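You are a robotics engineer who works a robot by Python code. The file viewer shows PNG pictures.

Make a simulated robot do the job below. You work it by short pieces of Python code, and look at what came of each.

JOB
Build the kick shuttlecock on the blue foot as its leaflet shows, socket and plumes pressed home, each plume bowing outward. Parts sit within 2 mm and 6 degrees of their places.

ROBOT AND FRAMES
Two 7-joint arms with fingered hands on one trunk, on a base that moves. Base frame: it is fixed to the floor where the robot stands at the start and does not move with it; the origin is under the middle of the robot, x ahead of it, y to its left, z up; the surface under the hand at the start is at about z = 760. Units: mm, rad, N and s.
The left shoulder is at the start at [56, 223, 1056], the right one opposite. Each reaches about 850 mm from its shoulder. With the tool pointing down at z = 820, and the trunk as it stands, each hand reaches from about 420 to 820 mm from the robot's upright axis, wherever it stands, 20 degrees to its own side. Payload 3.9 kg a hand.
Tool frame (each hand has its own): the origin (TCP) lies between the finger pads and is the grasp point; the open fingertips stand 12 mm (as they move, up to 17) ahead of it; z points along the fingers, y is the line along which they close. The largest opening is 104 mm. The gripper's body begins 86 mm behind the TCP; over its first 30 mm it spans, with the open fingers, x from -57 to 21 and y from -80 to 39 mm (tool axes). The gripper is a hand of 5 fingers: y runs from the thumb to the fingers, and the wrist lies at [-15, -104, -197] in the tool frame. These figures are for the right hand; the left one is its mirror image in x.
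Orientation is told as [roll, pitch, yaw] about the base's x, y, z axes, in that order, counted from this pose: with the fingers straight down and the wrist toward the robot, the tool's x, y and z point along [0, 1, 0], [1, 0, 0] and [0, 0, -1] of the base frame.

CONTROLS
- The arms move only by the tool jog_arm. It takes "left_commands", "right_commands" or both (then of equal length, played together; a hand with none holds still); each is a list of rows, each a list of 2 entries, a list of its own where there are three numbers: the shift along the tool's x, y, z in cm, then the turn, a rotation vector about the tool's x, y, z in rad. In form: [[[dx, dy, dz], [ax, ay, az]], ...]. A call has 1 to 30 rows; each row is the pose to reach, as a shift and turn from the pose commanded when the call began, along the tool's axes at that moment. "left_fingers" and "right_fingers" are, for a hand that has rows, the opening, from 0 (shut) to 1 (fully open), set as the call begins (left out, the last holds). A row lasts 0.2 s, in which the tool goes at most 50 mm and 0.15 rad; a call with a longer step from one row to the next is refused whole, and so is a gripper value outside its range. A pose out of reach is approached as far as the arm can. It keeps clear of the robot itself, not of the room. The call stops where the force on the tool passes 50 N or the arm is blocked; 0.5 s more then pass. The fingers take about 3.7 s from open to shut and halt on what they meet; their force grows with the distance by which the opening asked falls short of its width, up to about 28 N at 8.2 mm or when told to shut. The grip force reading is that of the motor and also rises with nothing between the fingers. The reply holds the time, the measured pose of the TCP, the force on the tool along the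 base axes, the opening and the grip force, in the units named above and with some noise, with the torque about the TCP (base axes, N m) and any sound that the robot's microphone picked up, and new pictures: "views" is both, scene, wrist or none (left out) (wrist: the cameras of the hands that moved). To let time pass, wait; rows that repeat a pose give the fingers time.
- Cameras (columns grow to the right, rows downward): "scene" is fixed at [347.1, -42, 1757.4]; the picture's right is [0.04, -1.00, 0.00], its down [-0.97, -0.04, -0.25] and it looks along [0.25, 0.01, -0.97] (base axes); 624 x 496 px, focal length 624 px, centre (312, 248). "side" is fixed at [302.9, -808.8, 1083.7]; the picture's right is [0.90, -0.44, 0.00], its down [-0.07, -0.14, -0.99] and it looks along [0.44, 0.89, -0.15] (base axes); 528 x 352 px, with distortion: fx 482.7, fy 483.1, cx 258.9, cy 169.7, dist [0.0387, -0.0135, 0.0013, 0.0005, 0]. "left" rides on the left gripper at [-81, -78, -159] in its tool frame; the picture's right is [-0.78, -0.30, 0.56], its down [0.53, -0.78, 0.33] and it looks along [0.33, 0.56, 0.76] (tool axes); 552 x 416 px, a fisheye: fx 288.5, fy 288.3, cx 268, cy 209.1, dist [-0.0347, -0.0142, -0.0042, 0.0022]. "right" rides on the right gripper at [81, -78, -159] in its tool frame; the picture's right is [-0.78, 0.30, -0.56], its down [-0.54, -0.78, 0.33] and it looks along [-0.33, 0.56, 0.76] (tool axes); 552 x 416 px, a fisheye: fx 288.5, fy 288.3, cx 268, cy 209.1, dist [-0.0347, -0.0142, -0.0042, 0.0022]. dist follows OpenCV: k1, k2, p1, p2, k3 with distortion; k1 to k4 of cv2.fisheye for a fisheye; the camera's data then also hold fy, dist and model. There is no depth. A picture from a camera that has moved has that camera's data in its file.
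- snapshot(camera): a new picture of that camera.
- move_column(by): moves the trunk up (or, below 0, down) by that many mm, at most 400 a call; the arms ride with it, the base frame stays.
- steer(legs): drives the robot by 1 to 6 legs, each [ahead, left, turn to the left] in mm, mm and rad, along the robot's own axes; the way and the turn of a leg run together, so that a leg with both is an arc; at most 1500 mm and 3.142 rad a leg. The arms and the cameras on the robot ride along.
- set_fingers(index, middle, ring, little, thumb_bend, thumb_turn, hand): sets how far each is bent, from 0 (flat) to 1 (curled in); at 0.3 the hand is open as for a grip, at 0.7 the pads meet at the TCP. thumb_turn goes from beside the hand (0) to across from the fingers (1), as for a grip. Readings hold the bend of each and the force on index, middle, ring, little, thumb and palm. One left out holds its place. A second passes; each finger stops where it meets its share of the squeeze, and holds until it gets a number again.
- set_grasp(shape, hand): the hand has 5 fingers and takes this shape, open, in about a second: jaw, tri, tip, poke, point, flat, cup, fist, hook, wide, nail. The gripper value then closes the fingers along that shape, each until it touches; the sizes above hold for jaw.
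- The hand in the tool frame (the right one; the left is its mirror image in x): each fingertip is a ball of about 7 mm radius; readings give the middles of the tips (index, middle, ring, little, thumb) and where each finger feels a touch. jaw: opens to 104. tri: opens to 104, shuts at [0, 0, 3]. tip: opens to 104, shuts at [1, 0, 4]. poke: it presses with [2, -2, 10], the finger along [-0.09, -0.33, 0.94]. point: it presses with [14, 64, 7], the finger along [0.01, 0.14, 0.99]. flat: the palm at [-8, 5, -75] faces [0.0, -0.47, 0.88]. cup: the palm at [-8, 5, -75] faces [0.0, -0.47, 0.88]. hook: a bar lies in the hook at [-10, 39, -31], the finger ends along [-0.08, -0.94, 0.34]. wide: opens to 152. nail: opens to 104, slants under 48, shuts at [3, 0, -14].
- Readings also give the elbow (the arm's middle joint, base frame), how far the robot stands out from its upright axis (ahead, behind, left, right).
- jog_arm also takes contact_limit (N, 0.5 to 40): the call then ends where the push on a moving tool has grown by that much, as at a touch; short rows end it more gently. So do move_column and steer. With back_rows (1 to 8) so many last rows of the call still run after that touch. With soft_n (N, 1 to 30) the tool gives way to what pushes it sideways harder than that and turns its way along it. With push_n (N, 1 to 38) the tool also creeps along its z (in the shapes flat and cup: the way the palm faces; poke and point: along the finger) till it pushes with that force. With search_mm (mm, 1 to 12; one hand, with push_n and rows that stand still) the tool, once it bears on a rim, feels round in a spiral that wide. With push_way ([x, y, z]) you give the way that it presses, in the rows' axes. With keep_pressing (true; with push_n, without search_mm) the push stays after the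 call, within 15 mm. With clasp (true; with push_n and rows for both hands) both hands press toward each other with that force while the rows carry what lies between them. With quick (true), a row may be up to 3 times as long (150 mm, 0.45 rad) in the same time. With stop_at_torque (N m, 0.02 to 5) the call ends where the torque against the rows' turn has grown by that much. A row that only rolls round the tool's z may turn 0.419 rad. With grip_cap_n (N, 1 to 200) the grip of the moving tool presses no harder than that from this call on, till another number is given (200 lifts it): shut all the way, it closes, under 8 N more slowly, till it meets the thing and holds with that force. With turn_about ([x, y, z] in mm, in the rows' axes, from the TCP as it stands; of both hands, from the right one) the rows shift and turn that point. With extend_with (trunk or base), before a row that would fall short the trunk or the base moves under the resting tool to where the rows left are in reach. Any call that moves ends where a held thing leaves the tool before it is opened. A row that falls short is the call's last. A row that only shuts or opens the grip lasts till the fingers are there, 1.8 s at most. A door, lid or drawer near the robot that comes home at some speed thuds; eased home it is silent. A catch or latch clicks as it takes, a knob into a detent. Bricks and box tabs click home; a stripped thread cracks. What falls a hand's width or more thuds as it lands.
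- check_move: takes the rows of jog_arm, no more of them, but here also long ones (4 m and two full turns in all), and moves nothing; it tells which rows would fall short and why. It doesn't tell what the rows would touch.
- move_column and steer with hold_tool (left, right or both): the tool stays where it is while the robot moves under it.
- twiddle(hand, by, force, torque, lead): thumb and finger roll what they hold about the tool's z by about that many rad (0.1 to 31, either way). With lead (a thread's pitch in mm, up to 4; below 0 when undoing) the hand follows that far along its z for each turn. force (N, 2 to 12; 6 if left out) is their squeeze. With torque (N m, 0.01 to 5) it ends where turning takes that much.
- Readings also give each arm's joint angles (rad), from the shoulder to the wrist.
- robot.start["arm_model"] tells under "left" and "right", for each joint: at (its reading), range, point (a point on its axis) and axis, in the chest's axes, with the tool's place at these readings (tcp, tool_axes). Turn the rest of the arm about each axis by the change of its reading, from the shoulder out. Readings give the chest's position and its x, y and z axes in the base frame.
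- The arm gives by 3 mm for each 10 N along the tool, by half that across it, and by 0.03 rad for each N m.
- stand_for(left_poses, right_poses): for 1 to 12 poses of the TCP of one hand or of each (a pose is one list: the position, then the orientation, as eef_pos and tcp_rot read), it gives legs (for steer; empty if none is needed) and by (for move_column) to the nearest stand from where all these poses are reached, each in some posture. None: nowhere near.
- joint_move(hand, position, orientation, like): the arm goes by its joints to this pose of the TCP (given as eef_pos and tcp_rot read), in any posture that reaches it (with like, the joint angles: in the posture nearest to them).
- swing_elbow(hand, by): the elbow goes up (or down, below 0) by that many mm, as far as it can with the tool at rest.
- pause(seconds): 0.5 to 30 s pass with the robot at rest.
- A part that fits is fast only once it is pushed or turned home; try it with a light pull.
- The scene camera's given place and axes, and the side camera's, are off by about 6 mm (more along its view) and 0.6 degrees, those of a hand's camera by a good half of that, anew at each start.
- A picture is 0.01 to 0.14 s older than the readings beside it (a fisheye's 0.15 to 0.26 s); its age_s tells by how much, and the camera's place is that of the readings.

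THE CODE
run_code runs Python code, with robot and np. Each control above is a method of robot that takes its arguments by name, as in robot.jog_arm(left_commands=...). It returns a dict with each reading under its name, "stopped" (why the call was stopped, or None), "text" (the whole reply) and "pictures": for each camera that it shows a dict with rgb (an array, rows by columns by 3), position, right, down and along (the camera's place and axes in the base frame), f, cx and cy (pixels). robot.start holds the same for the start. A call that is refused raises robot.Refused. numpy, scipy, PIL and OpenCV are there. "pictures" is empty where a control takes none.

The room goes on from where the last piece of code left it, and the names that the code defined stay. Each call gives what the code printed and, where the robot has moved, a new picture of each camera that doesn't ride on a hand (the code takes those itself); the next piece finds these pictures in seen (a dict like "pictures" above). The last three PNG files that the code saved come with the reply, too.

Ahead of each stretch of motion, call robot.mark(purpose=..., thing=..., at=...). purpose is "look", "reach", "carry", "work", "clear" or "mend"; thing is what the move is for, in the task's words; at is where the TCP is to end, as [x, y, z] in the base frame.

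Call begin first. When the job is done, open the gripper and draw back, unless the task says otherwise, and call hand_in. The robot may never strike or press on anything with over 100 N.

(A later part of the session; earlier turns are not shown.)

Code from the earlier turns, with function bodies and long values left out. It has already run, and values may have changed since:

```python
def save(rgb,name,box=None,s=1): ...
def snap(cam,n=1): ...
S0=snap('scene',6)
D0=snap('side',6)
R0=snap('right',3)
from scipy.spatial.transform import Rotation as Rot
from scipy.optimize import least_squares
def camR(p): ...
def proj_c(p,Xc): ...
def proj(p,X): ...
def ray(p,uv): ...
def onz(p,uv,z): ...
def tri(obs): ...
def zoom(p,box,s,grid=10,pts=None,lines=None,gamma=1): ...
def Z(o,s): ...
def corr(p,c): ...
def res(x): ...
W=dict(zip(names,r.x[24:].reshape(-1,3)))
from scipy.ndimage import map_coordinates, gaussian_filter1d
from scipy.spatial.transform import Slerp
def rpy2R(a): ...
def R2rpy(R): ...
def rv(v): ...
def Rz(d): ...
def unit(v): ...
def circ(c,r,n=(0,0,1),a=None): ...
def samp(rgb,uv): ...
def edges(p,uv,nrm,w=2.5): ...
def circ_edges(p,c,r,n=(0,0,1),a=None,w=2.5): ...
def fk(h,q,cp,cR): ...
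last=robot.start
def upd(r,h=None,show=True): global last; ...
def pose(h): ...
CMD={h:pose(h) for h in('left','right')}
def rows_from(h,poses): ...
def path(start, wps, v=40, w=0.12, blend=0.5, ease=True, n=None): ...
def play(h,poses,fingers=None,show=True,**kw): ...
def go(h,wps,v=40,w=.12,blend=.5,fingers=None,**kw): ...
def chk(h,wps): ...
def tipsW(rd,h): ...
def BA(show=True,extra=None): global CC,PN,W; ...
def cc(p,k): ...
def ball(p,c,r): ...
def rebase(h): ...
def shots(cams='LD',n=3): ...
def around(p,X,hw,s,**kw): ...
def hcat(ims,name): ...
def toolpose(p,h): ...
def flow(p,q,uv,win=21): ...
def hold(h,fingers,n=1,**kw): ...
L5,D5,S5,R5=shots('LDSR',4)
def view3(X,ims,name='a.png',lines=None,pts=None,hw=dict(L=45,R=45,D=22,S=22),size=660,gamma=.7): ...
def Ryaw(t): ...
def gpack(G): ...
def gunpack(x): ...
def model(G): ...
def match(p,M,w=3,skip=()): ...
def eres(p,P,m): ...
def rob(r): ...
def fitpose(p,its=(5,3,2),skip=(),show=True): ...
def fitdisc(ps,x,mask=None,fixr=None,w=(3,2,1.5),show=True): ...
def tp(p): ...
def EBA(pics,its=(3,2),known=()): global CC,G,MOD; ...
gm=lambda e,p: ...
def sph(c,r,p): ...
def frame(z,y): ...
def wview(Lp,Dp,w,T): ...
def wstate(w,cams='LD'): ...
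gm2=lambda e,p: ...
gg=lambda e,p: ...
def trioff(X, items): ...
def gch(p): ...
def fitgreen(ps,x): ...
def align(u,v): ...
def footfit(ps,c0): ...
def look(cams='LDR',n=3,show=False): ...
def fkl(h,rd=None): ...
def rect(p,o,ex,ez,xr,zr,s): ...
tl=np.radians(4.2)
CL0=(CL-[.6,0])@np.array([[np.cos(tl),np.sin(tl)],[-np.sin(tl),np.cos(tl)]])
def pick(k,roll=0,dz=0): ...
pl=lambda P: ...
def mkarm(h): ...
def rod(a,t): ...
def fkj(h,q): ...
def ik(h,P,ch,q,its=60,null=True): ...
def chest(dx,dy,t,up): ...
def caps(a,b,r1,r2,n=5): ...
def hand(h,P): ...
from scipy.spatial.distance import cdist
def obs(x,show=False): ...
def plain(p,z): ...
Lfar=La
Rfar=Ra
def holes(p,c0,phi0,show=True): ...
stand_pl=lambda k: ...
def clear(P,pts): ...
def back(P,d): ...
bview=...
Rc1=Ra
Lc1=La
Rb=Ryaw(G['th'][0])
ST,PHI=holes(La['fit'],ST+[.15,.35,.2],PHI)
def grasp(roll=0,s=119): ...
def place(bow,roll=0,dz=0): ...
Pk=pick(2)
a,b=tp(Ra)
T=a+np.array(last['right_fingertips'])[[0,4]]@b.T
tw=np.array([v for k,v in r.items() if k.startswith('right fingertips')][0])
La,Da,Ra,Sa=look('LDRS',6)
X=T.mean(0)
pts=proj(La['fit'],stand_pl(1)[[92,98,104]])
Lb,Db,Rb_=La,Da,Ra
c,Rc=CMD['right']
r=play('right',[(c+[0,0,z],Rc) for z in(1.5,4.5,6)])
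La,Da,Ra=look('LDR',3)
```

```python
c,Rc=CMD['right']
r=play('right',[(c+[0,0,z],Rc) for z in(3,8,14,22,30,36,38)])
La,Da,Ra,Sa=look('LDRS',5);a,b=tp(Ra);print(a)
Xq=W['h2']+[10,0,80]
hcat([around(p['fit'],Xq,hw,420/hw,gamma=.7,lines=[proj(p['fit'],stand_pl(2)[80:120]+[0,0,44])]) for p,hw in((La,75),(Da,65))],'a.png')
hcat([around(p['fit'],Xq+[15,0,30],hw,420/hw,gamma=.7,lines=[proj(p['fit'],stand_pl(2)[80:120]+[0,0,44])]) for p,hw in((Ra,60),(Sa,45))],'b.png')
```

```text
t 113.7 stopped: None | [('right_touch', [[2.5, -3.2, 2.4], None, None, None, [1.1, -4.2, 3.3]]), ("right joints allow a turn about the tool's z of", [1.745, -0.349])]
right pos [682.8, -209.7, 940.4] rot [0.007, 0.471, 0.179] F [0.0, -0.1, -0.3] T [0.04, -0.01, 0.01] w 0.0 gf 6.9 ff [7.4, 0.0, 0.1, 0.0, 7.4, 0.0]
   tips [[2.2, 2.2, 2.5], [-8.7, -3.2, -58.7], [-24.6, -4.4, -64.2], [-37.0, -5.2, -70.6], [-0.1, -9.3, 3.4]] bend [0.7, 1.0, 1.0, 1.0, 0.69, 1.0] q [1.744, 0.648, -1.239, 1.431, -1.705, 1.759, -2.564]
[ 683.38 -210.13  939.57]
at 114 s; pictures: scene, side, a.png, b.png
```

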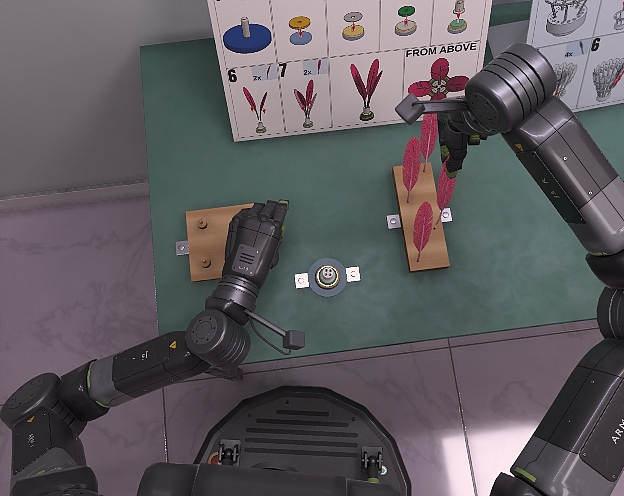

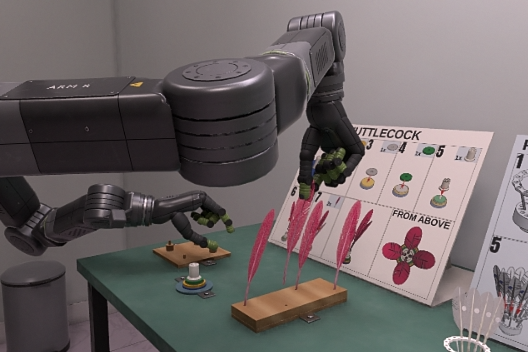

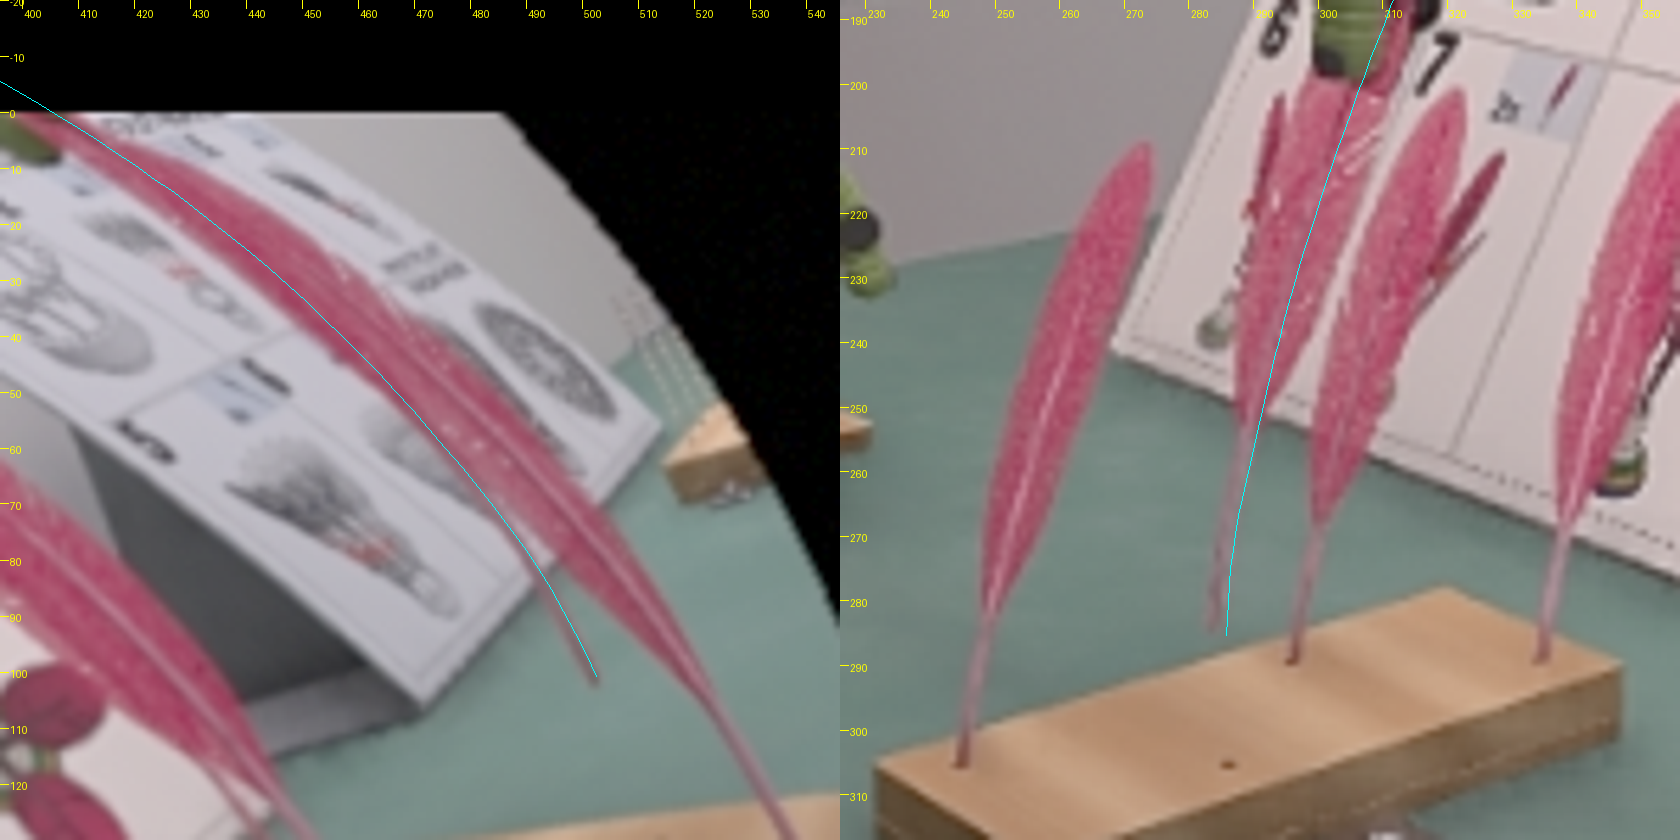

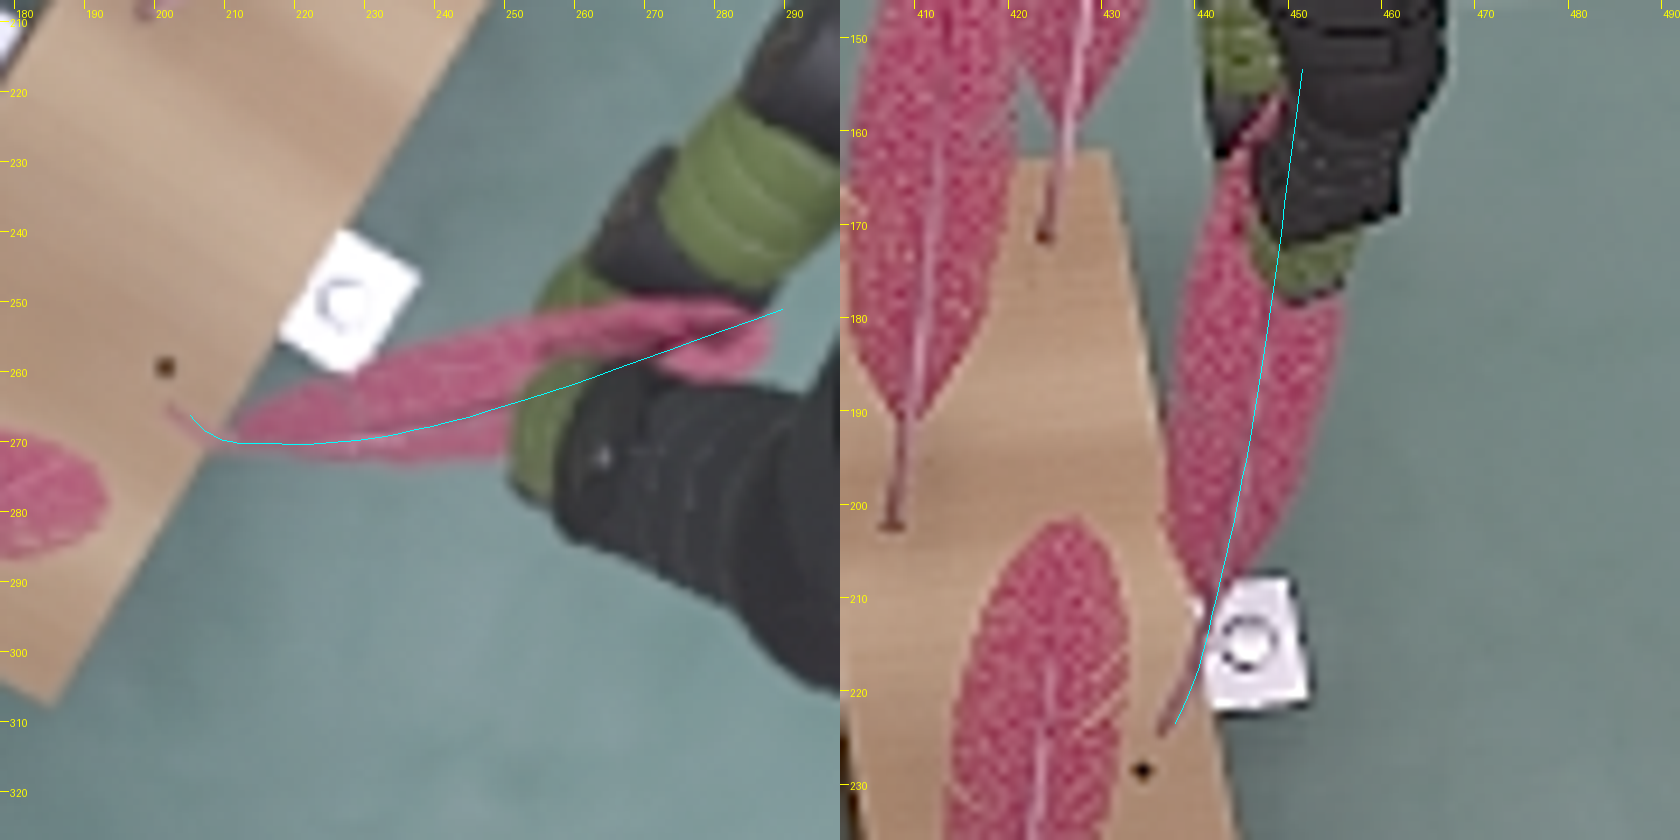

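```python
from scipy.interpolate import PchipInterpolator as Pch
KZ=np.array([0,12,22,32,45,65,85,105,130,156.]);KW=np.array([47,53,60,70,85,100,115,130,140,148,153.])
SH0=np.r_[np.interp(KZ[2:]-12,CL0[:,1],CL0[:,0]),[2.5,6,9,11.5,13.3,13.8,13.3,11.5,9.3,6,3],0.01,1.6];SH=SH0.copy()
ZQ=np.arange(2.5,43,2.);ZV=np.arange(50,152.1,3.)
def shape(s):
    cx=Pch(KZ,np.r_[0,0,s[:8]]);w=Pch(KW,s[8:19])(ZV);dx=cx.derivative()
    Q=np.c_[cx(ZQ),0*ZQ,ZQ];C=np.c_[cx(ZV),0*ZV,ZV];nr=np.c_[np.ones(len(ZV)),0*ZV,-dx(ZV)];nr/=np.linalg.norm(nr,axis=1)[:,None]
    E=[C+np.outer(sg*w,[0,1,0])+nr*(s[19]*w*w)[:,None] for sg in(1,-1)]
    return Q,C,E[0],E[1],s[20]
def pink(c): return (c[...,0]-c[...,1])/(c[...,0]+c[...,1]+20)+(c[...,2]-c[...,1])/(c[...,2]+c[...,1]+20)
def pl_uv(p,shp,P):
    Q,C,E1,E2,rq=shp;o,R=P;allp=o+np.r_[Q,C,E1,E2]@R.T;u=proj(p,allp);nq,nv=len(Q),len(C)
    uq,uc,u1,u2=u[:nq],u[nq:nq+nv],u[nq+nv:nq+2*nv],u[nq+2*nv:]
    def nrm(u):t=np.gradient(u,axis=0);n=np.c_[t[:,1],-t[:,0]];return n/np.linalg.norm(n,axis=1)[:,None]
    Qw=allp[:nq];sd=np.cross(np.gradient(Qw,axis=0),Qw-p['position']);sd/=np.linalg.norm(sd,axis=1)[:,None]
    ua,ub=proj(p,Qw+rq*sd),proj(p,Qw-rq*sd);n=nrm(uq);n*=np.sign(((ua-uq)*n).sum(1))[:,None]
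    n1=nrm(u1);d1=((u1-uc)*n1).sum(1);n1*=np.sign(d1)[:,None];n2=nrm(u2);d2=((u2-uc)*n2).sum(1);n2*=np.sign(d2)[:,None]
    okv=((n1*n2).sum(1)<.3)
    return np.r_[ua,ub,u1,u2],np.r_[n,-n,n1,n2],np.r_[np.ones(2*nq,bool),okv&(abs(d1)>1.5),okv&(abs(d2)>1.5)]
def pl_match(p,shp,P,w):
    uv,n,ok=pl_uv(p,shp,P);hh,ww=p['rgb'].shape[:2];nq=len(ZQ)
    ok&=(uv[:,0]>4)&(uv[:,0]<ww-4)&(uv[:,1]>4)&(uv[:,1]<hh-4)
    t=np.arange(-w,w+.01,.1);e=uv.copy();sg=np.full(len(uv),.35)
    # quill: ridge of a bar against both sides
    mid=(uv[:nq]+uv[nq:2*nq])/2;hw=np.linalg.norm(uv[:nq]-mid,axis=1);nn=n[:nq]
    S=lambda off:samp(p['rgb'],mid[:,None]+(t[None,:]+off[:,None])[...,None]*nn[:,None])
    ci=(S(0*hw)+S(.6*hw)+S(-.6*hw))/3;ca=(S(hw+.7)+S(hw+1.5))/2;cb=(S(-hw-.7)+S(-hw-1.5))/2
    sc=pink(ci)-(pink(ca)+pink(cb))/2;sc=gaussian_filter1d(sc,3,axis=1);i=sc.argmax(1);k=np.arange(nq)
    good=(i>0)&(i<len(t)-1)&(sc[k,i]>.08)&(abs(pink(ca)-pink(cb))[k,i]<.6*sc[k,i])
    sh=t[i][:,None]*nn;e[:nq]+=sh;e[nq:2*nq]+=sh;ok[:nq]&=good;ok[nq:2*nq]&=good
    # vane: falling edge of pinkness
    t2=np.arange(-w-1,w+1.01,.1);v=slice(2*nq,None)
    c=samp(p['rgb'],uv[v][:,None]+t2[None,:,None]*n[v][:,None]);pk=c[...,0]+c[...,2]-2*c[...,1]
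    g=-gaussian_filter1d(pk,6,axis=1,order=1);g[:,:10]=0;g[:,-10:]=0;i=g.argmax(1);e[v]=uv[v]+t2[i][:,None]*n[v]
    ok[v]&=(i>10)&(i<len(t2)-11)&(pink(samp(p['rgb'],e[v]-1.5*n[v]))>.27)&(pink(samp(p['rgb'],e[v]+2*n[v]))<.17)
    return ok,e,n,sg
def pl_res(p,shp,P,m):
    ok,e,n,sg=m;return (((pl_uv(p,shp,P)[0]-e)*n).sum(1)/sg)[ok]
def dP(P,x,cen=np.array([15,0,80.])):
    R=P[1]@rv(x[3:6]);return P[0]+P[1]@cen-R@cen+x[:3],R
def stand_pose(k,z=np.zeros(2)):
    R=Rb@rv([0,tl+z[1],0]);return W['h%d'%k]+Rb@[.6+z[0],0,0]-R@[0,0,12],R
def refit(p):
    if p['k'] in 'SD':fitpose(p)
    return p['fit']
fitpose(Rfar,skip=('foot',),show=False)
SV=[(refit(p),k) for p in(S0,D0,R0,Lc1,Rc1,L5,Lfar) for k in(1,2,3,4)]
P2=stand_pose(2);P2=dP((P2[0]+[-1,.5,43],P2[1]),np.array([0,0,0,.04,0,.12]))
HV=[p['fit'] for p in(La,Da,Ra,Sa)]
x=np.r_[SH,0,0,np.zeros(6)]
for w in(3,2,1.5):
    shp=shape(x[:21]);m1=[pl_match(p,shp,stand_pose(k,x[21:23]),min(w,2)) for p,k in SV];m2=[pl_match(p,shp,dP(P2,x[23:]),w+1) for p in HV]
    for m in m1:m[0][:len(ZQ)]&=ZQ>15;m[0][len(ZQ):2*len(ZQ)]&=ZQ>15
    def f(x):
        shp=shape(x[:21])
        return np.concatenate([rob(pl_res(p,shp,stand_pose(k,x[21:23]),m)) for (p,k),m in zip(SV,m1)]+[rob(pl_res(p,shp,dP(P2,x[23:]),m)) for p,m in zip(HV,m2)]+[(x[:21]-SH0)/np.r_[[6]*8,[2]*11,.02,.01]])
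    r=least_squares(f,x,x_scale='jac',max_nfev=8);x=r.x;print(len(r.fun),r.fun.std(),[m[0].sum() for m in m2])
SH=x[:21];SZ=x[21:23];P2=dP(P2,x[23:]);SHP=shape(SH);print(SH,SH[19]*100,SZ[0],np.degrees(tl+SZ[1]))
def pdesc(P): print('tip',P[0],'lean(x,y) deg',np.degrees(P[1][:2,2]),'bow az',np.degrees(np.arctan2(*(align(P[1][:,2],[0,0,1])@P[1][:,0])[1::-1])).round(1))
pdesc(P2)
def plines(P):
    Q,C,E1,E2,_=SHP;return [P[0]+L@P[1].T for L in(np.r_[[[0,0,0]],Q],E1,E2)]
def pview(P,ps,name='a.png',size=560):
    o=[]
    for q in ps:
        p=q['fit'];L=[proj(p,l) for l in plines(P)];A=np.concatenate(L);lo,hi=A.min(0),A.max(0);c=(lo+hi)/2;hw=int((hi-lo).max()/2+8)
        o.append(zoom(p,(int(c[0])-hw,int(c[1])-hw,int(c[0])+hw,int(c[1])+hw),size/2/hw,20,lines=L,gamma=.7))
    hcat(o,name)
pview(P2,[La,Da],size=840);pview(P2,[Ra,Sa],'b.png',840)
```

```text
2295 1.1412596479839394 [np.int64(53), np.int64(102), np.int64(83), np.int64(95)]
2294 1.145989678755359 [np.int64(41), np.int64(100), np.int64(72), np.int64(94)]
2239 1.0835760137920154 [np.int64(33), np.int64(99), np.int64(64), np.int64(94)]
[ 0.3   1.78  4.06  7.   11.53 17.26 27.69 42.03  3.25  5.49  8.15 11.1  12.76 13.6  13.84 12.09 10.14  6.85  2.73  0.03  1.6 ] 2.6020787281877897 0.39291060318722976 5.897746243060943
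tip [ 637.12 -215.76  812.18] lean(x,y) deg [ 5.3  -1.51] bow az 18.6
at 114 s; pictures: a.png, b.png
```

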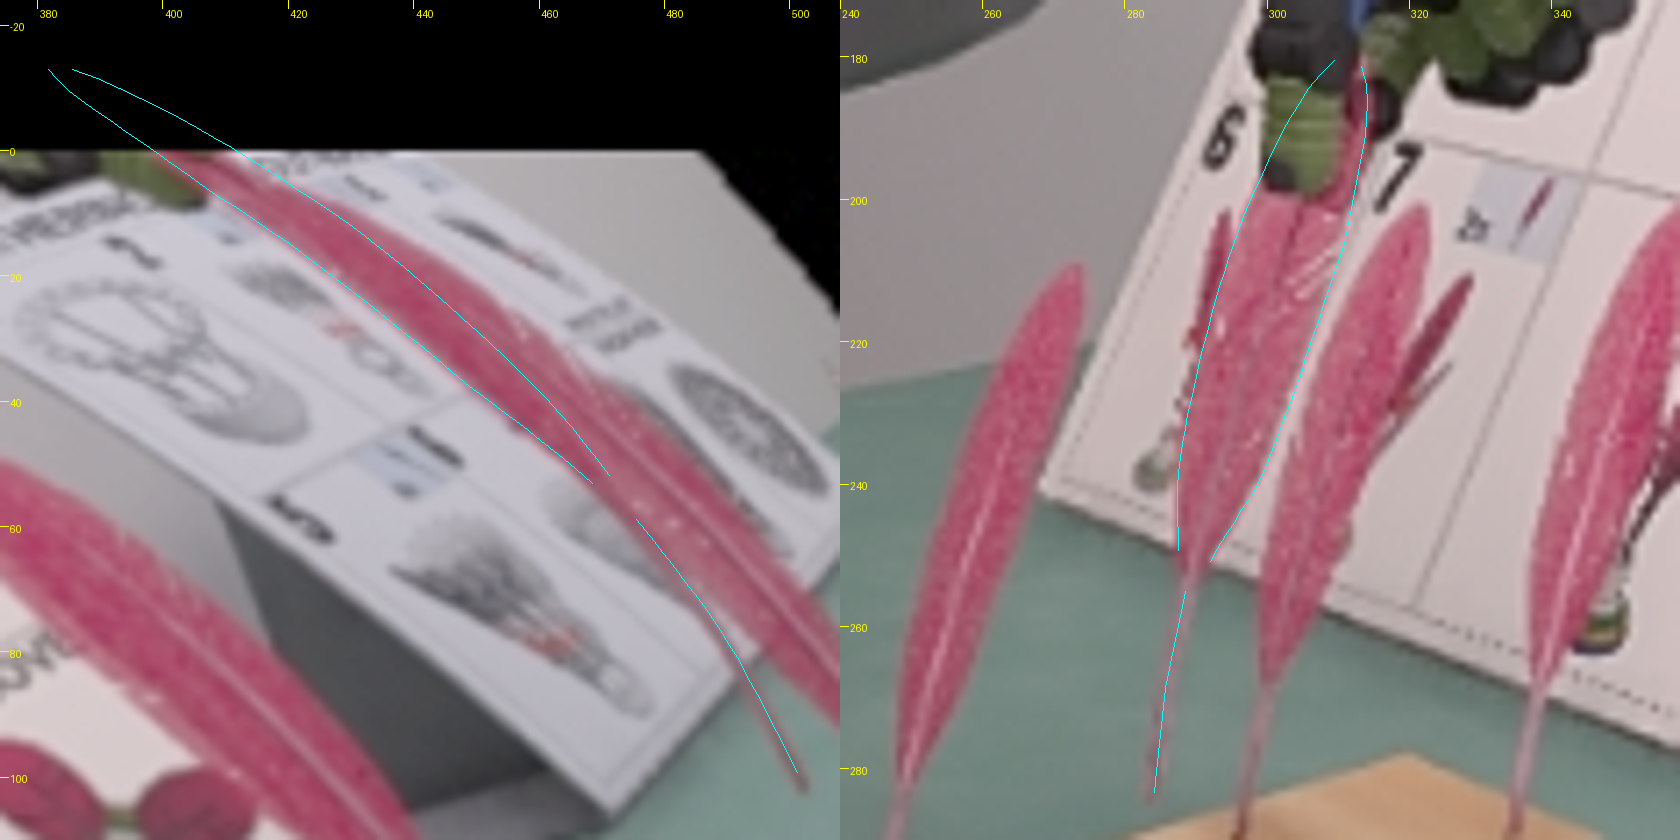

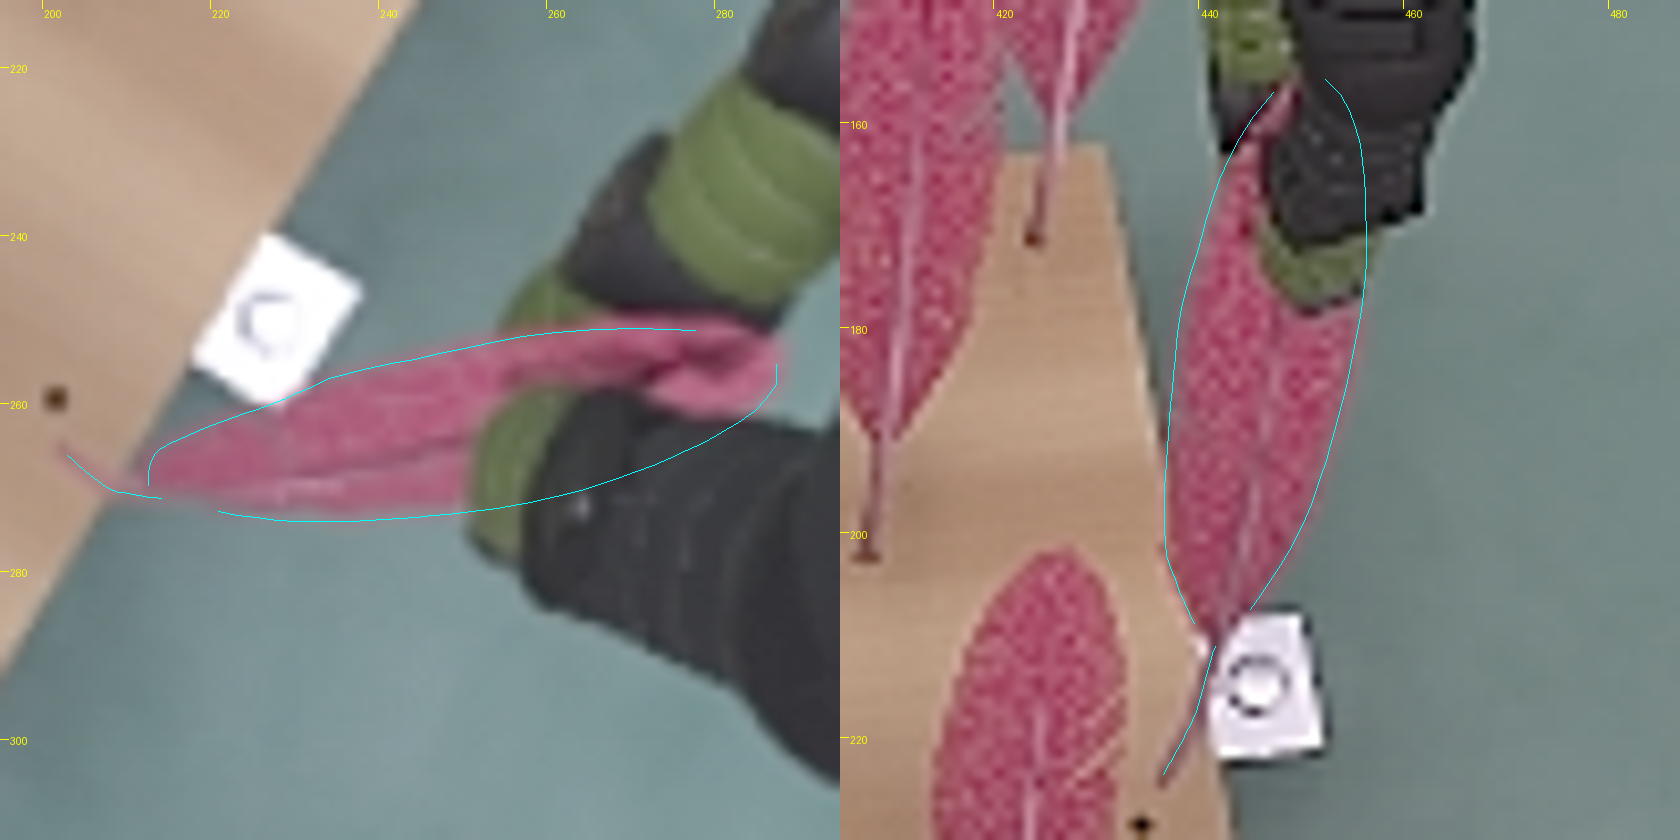

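```python
TZ=-2.5
cxs=Pch(KZ,np.r_[0,0,SH[:8]]);zz=np.linspace(TZ,155,54);ww_=np.where(zz<46,0,Pch(KW,SH[8:19])(np.clip(zz,47,153)))
PM=np.concatenate([np.c_[cxs(np.clip(zz,0,156))+SH[19]*(s*ww_)**2,s*ww_,zz] for s in(-1,-.66,-.33,0,.33,.66,1)])
ppts=lambda P:P[0]+PM@P[1].T
ptip=lambda P:P[0]+TZ*P[1][:,2]
def hole(bow): return ST+Rz(bow)@[4.57,0,0]
def seat(bow,h,lean=.5):
    R=Rz(bow)@rv([0,np.radians(lean),0]);return hole(bow)+[0,0,h]-TZ*R[:,2],R
def rel(Pt,Pp): return (Pp[0]-Pt[0])@Pt[1],Pt[1].T@Pp[1]
def toolfor(Pp,rl): R=Pp[1]@rl[1].T;return Pp[0]-R@rl[0],R
def plumeat(Pt,rl): return Pt[0]+Pt[1]@rl[0],Pt[1]@rl[1]
OTH={k:stand_pose(k,SZ) for k in(1,3,4)}
def pathclear(ps,rl=None):
    LS,Lr=hand('left',pose('left'));o=[]
    O=np.concatenate([ppts(P) for P in OTH.values()])
    fine=[]
    for A,B in zip([CMD['right']]+ps[:-1],ps):
        sl=Slerp([0,1],Rot.from_matrix([A[1],B[1]]))
        fine+=[(A[0]*(1-t)+B[0]*t,sl(t).as_matrix()) for t in(.33,.66,1)]
    for P in fine:
        S,r=hand('right',P);row=[(cdist(S,O)-r[:,None]).min(),(cdist(S,LS)-r[:,None]-Lr).min()]
        if rl:
            Q=ppts(plumeat(P,rl));row+=[cdist(Q,O).min(),(cdist(Q,LS)-Lr).min(),Q[:,2].min()]
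        o.append(row)
    o=np.array(o);print('rows',len(ps),'min hand-plumes, hand-left, plume-plumes, plume-left, lowest',o.min(0),'at',o.argmin(0)//3);return o.min(0)
def chkpath(ps):
    idx=np.unique(np.r_[np.linspace(0,len(ps)-1,min(30,len(ps))).round().astype(int)])
    r=robot.check_move(right_commands=rows_from('right',[ps[i] for i in idx]));print(r['text'].split('\nright fingertips')[0]);return 'every row' in r['text']
RLP=rel((a,b),P2);BOW=PHI-90
CMD['right']=(a,b)
mid=(P2[0]+Rb@[-3,62,12],P2[1])
wps=[toolfor(P,RLP) for P in(mid,seat(BOW,20),seat(BOW,6))]
ps=path(CMD['right'],wps,v=[16,20,6],w=.12,blend=.6)
m=pathclear(ps,RLP)
if chkpath(ps) and m[0]>5 and m[2]>8 and m[3]>20:
    robot.mark(purpose='carry',thing='first plume',at=toolfor(seat(BOW,-14),RLP)[0].tolist())
    r=play('right',ps)
    La,Da,Ra,Sa=look('LDRS',4,True);a,b=tp(Ra);P=plumeat((a,b),RLP);pdesc(P)
    view3(ST+[0,0,8],[La,Da,Ra],pts=[hole(BOW),ptip(P)],hw=dict(L=45,D=20,R=25),size=560)
    pview(P,[La,Da,Ra],'b.png')
```

```text
rows 19 min hand-plumes, hand-left, plume-plumes, plume-left, lowest [ 32.67  97.13  12.89  72.46 807.55] at [ 2 18  3 16 18]
every row is in reach
t 117.8 stopped: None | [('right_touch', [[0.4, -2.4, 2.1], None, None, None, [0.5, -4.0, 2.8]]), ("right joints allow a turn about the tool's z of", [4.538, -1.92])]
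right pos [581.2, -79.6, 942.4] rot [-0.044, 0.397, -0.996] F [0.4, -0.8, -0.7] T [0.0, 0.01, 0.0] w 0.0 gf 7.4 ff [7.5, 0.0, 0.0, 0.1, 7.5, 0.0]
   tips [[2.2, 2.2, 2.5], [-8.7, -3.2, -58.7], [-25.0, -4.1, -65.2], [-37.0, -5.2, -70.6], [-0.1, -9.3, 3.4]] bend [0.7, 1.0, 1.0, 1.0, 0.69, 1.0] q [2.112, 0.454, -1.698, 1.813, -1.382, 1.73, -0.845]
fit L 154 med px 0.11 [0.71 0.6  1.05] [-0.18  0.03 -0.06]
fit R 169 med px 0.11 [-1.76  1.33 -0.94] [-0.05  0.12 -0.  ]
tip [555.94 -50.59 812.86] lean(x,y) deg [ 0.63 -0.45] bow az -47.7
at 118 s; pictures: scene, side, a.png, b.png
```

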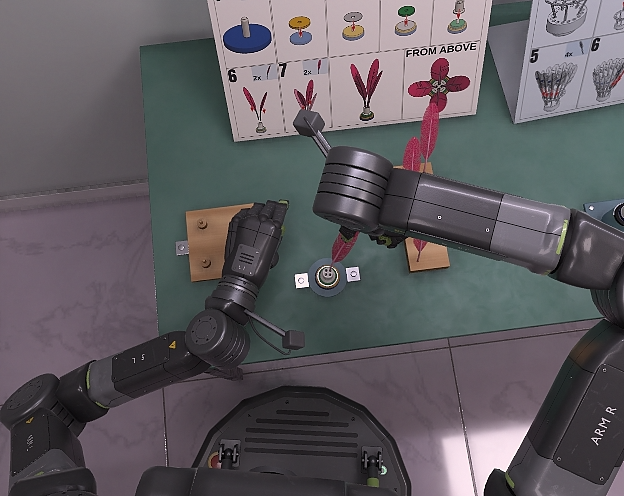

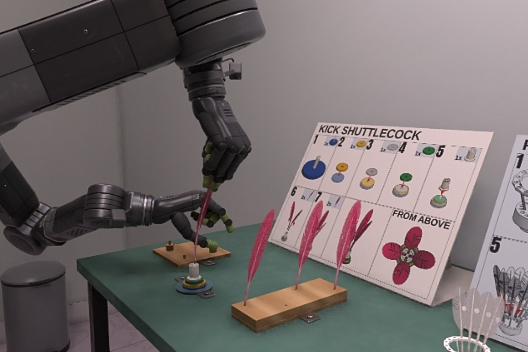

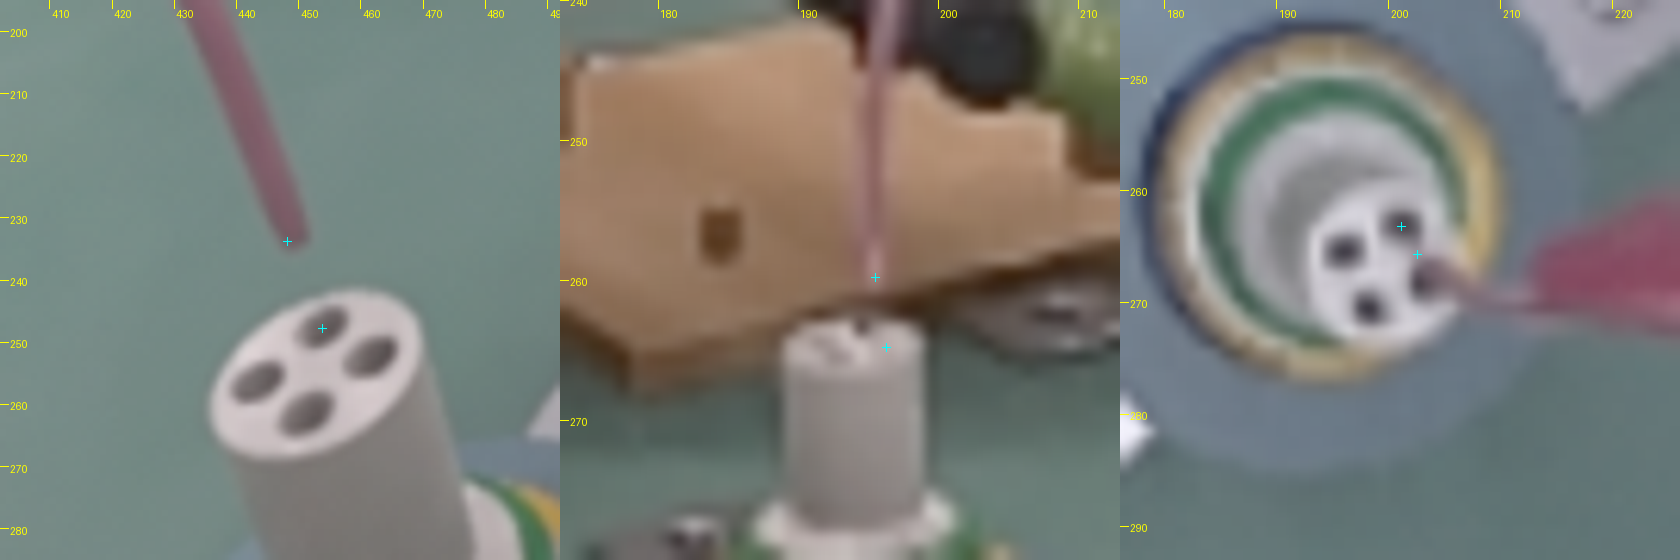

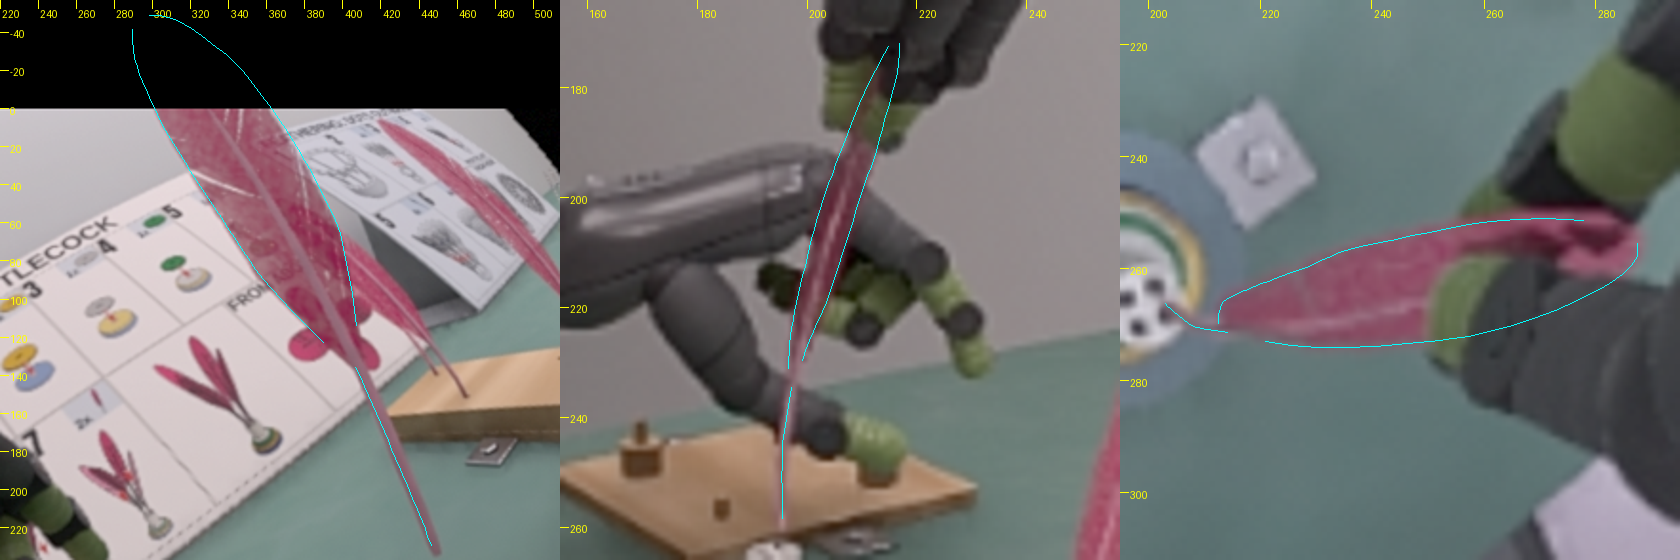

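```python
def tipend(p,P,w=5):
    u=proj(p,np.array([ptip(P),ptip(P)+4*P[1][:,2]]));d=unit(u[0]-u[1]);t=np.arange(-w-1,w+1,.1)
    c=samp(p['rgb'],u[0]+t[:,None]*d);g=-gaussian_filter1d(c[:,0]+c[:,2]-2*c[:,1],6,order=1);g[:10]=0;g[-10:]=0
    return u[0]+t[g.argmax()]*d,d,g.max()*10
def fitplume(ps,P,its=(4,2.5,1.5),free=True,zmin=-1,show=True):
    x=np.zeros(6);F=[p['fit'] for p in ps];nq=len(ZQ)
    for w in its:
        Pc=dP(P,x);ms=[pl_match(p,SHP,Pc,w*(1.6 if p['k']=='L' else 1)) for p in F]
        for p,m in zip(F,ms):
            m[0][:2*nq]&=np.r_[ZQ,ZQ]>zmin
            m[3][2*nq:]*=1.5
            if p['k']=='L':m[3][2*nq:]*=2
            if p['k'] in 'RS':m[3][:2*nq]*=3
        te=[(p,tipend(p,Pc)) for p in F if p['k']=='L' and free and w<its[0]]
        f=lambda x:np.concatenate([rob(pl_res(p,SHP,dP(P,x),m)) for p,m in zip(F,ms)]+[[(proj(p,ptip(dP(P,x)))[0]-e)@d/.3] for p,(e,d,g) in te if g>4]+[x/[3,3,2,.05,.05,.1]])
        r=least_squares(f,x,x_scale=[1,1,1,.01,.01,.03]);x=r.x
    P=dP(P,x)
    if show:print('plume fit',[(p['k'],int(m[0][:nq].sum()),int(m[0][2*nq:].sum()),round(float(np.median(abs(pl_res(p,SHP,P,m)))),1) if m[0].any() else None) for p,m in zip(F,ms)],x[:3],np.degrees(x[3:]))
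    return P
def report(P,bow):
    Rr=Rz(bow);z=P[1][:,2]@Rr;az=np.degrees(np.arctan2(*(align(P[1][:,2],[0,0,1])@P[1][:,0])[1::-1]))
    print('tip-hole (radial,tangential,up)',(ptip(P)-hole(bow))@Rr,'lean',np.degrees(z[:2]),'twist',round((az-bow+180)%360-180,1))
ST,PHI=holes(La['fit'],ST,PHI);BOW=PHI-90
holes(Ra['fit'],ST,PHI)
P=fitplume([La,Da,Ra,Sa],P);report(P,BOW)
for sub in([La,Da],[La,Ra],[La,Sa]):report(fitplume(sub,P,show=False),BOW)
```

```text
holes [553.67 -47.93] 43.046638282332914 [4.58 2.16] 80 0.47499093050704927
holes [553.73 -47.96] 42.64052580923458 [4.55 1.83] 80 0.9194373087014747
plume fit [('L', 20, 18, 0.5), ('D', 12, 17, 0.5), ('R', 9, 40, 0.6), ('S', 17, 51, 0.4)] [ 0.16 -0.56 -0.81] [0.03 0.28 1.67]
tip-hole (radial,tangential,up) [-0.98 -0.82  8.08] lean [1.03 0.12] twist 1.0
tip-hole (radial,tangential,up) [-1.7  -0.92  8.57] lean [3.13 0.25] twist 5.4
tip-hole (radial,tangential,up) [-0.21 -0.44  7.56] lean [ 0.7  -0.34] twist 3.4
tip-hole (radial,tangential,up) [-1.23 -0.79  8.26] lean [ 1.59 -0.09] twist 3.1
at 118 s; pictures: none, as the robot has not moved
```

```python
def steer_plume(P,Pt,rows=3,rot=True,**kw):
    # move the hand so that the plume goes from pose P to pose Pt
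    c,Rc=CMD['right']
    dR=Pt[1]@P[1].T if rot else np.eye(3)
    tgt=(ptip(Pt)+dR@(c-ptip(P)),dR@Rc)
    sl=Slerp([0,1],Rot.from_matrix([Rc,tgt[1]]));ps=[]
    for t in np.linspace(0,1,rows+1)[1:]:
        u=min(1,t*1.5);ps.append((c+(tgt[0]-c)*[u,u,t],sl(u).as_matrix()))
    return play('right',ps,**kw)
def measure(free=True,zmin=-1,cams='LDRS',n=3):
    global La,Da,Ra,Sa,P,RLP,a,b
    ps=look(cams,n);La,Da,Ra=ps[:3];Sa=ps[-1];a,b=tp(Ra);P0=plumeat((a,b),RLP);print('by hand: ',end='');report(P0,BOW)
    P=fitplume(ps,P0,free=free,zmin=zmin);report(P,BOW)
    view3(ST+[0,0,4],[La,Da,Ra],pts=[hole(BOW),ptip(P)],hw=dict(L=30,D=16,R=16),size=560);pview(P,[La,Da,Ra],'b.png');return ps
RLP=rel((a,b),P)
r=steer_plume(P,seat(BOW-1,2),rows=3,show=False)
ps=measure()
```

```text
by hand: tip-hole (radial,tangential,up) [ 0.14 -0.92  1.04] lean [0.43 0.2 ] twist -0.7
plume fit [('L', 21, 22, 0.5), ('D', 7, 19, 0.4), ('R', 3, 41, 0.4), ('S', 17, 52, 0.3)] [ 0.97 -0.48 -0.57] [1.08 0.09 1.68]
tip-hole (radial,tangential,up) [1.03 0.58 0.5 ] lean [ 0.52 -0.88] twist 1.0
at 119 s; pictures: scene, side, a.png, b.png
```

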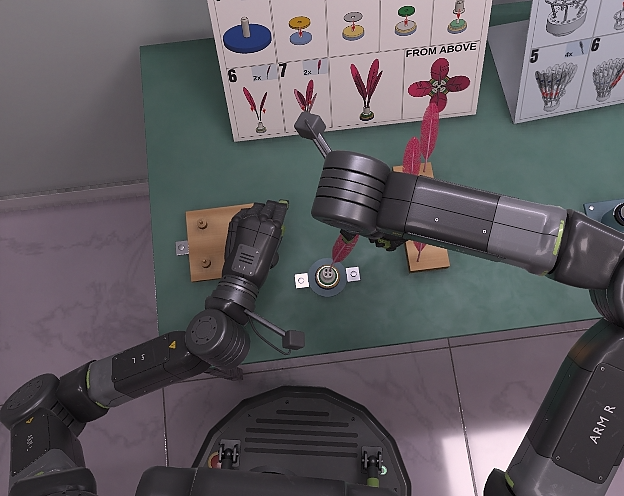

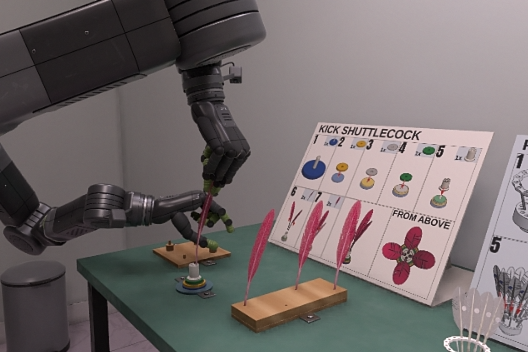

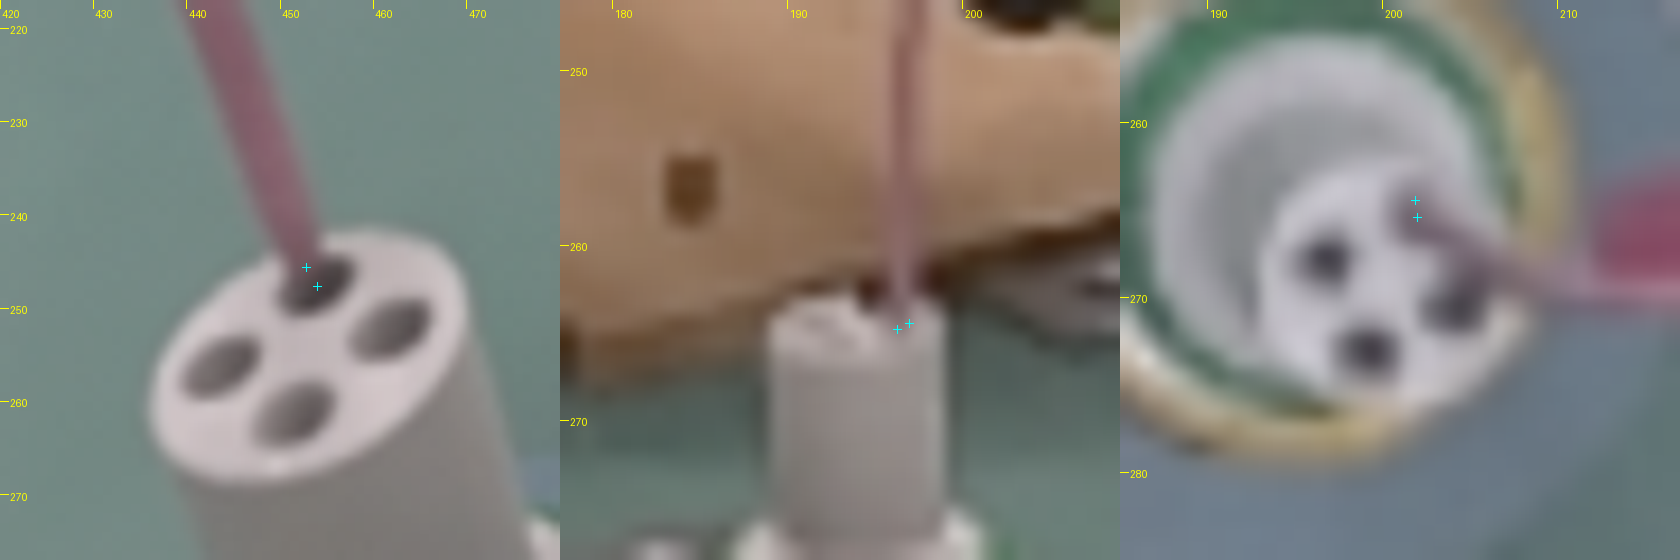

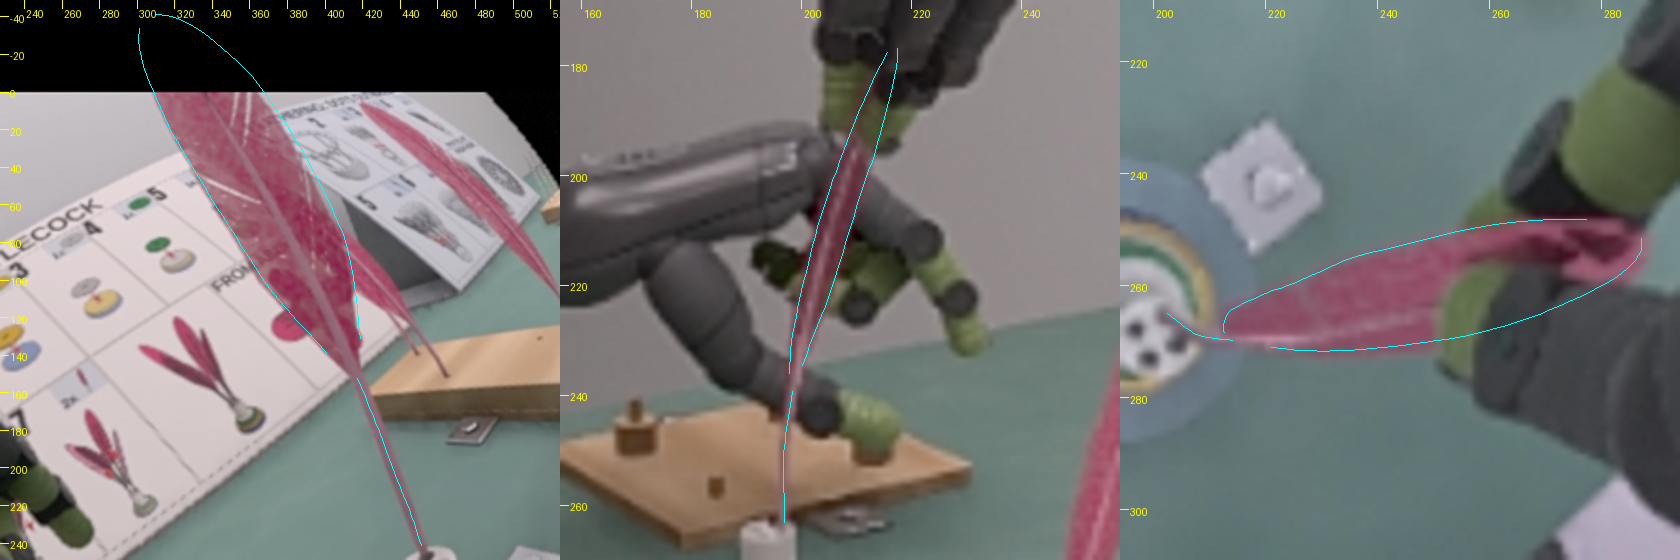

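```python
RLP=rel((a,b),P)
c,Rc=CMD['right'];c=c+Rz(BOW)@[-.3,-.1,0]
r=play('right',[(c-[0,0,z],Rc) for z in(.6,1.5,3,4.8,6)])
ps=measure(False,6)
```

```text
t 120.0 stopped: None | [('right_touch', [[1.4, -1.9, 4.1], None, None, None, [1.0, -2.9, 3.4]]), ("right joints allow a turn about the tool's z of", [4.363, -1.92])]
right pos [579.9, -80.3, 935.0] rot [-0.04, 0.388, -1.024] F [1.6, -0.8, 8.6] T [0.05, 0.03, -0.01] w 0.0 gf 6.9 ff [8.6, 0.0, 0.1, 0.0, 9.7, 0.0]
   tips [[1.2, 1.8, 4.3], [-8.7, -3.2, -58.7], [-25.0, -4.1, -65.2], [-37.0, -5.2, -70.6], [0.1, -8.2, 2.6]] bend [0.69, 1.0, 1.0, 1.0, 0.7, 1.0] q [2.101, 0.45, -1.71, 1.824, -1.398, 1.723, -0.803]
by hand: tip-hole (radial,tangential,up) [ 1.56  1.35 -1.85] lean [ 0.51 -0.96] twist 1.0
plume fit [('L', 19, 24, 0.8), ('D', 9, 20, 0.2), ('R', 5, 43, 0.4), ('S', 16, 47, 0.3)] [-1.4  -0.62  1.06] [-1.73  0.35 -2.45]
tip-hole (radial,tangential,up) [ 0.54 -1.95 -0.69] lean [0.87 0.77] twist -1.5
at 120 s; pictures: scene, side, a.png, b.png
```

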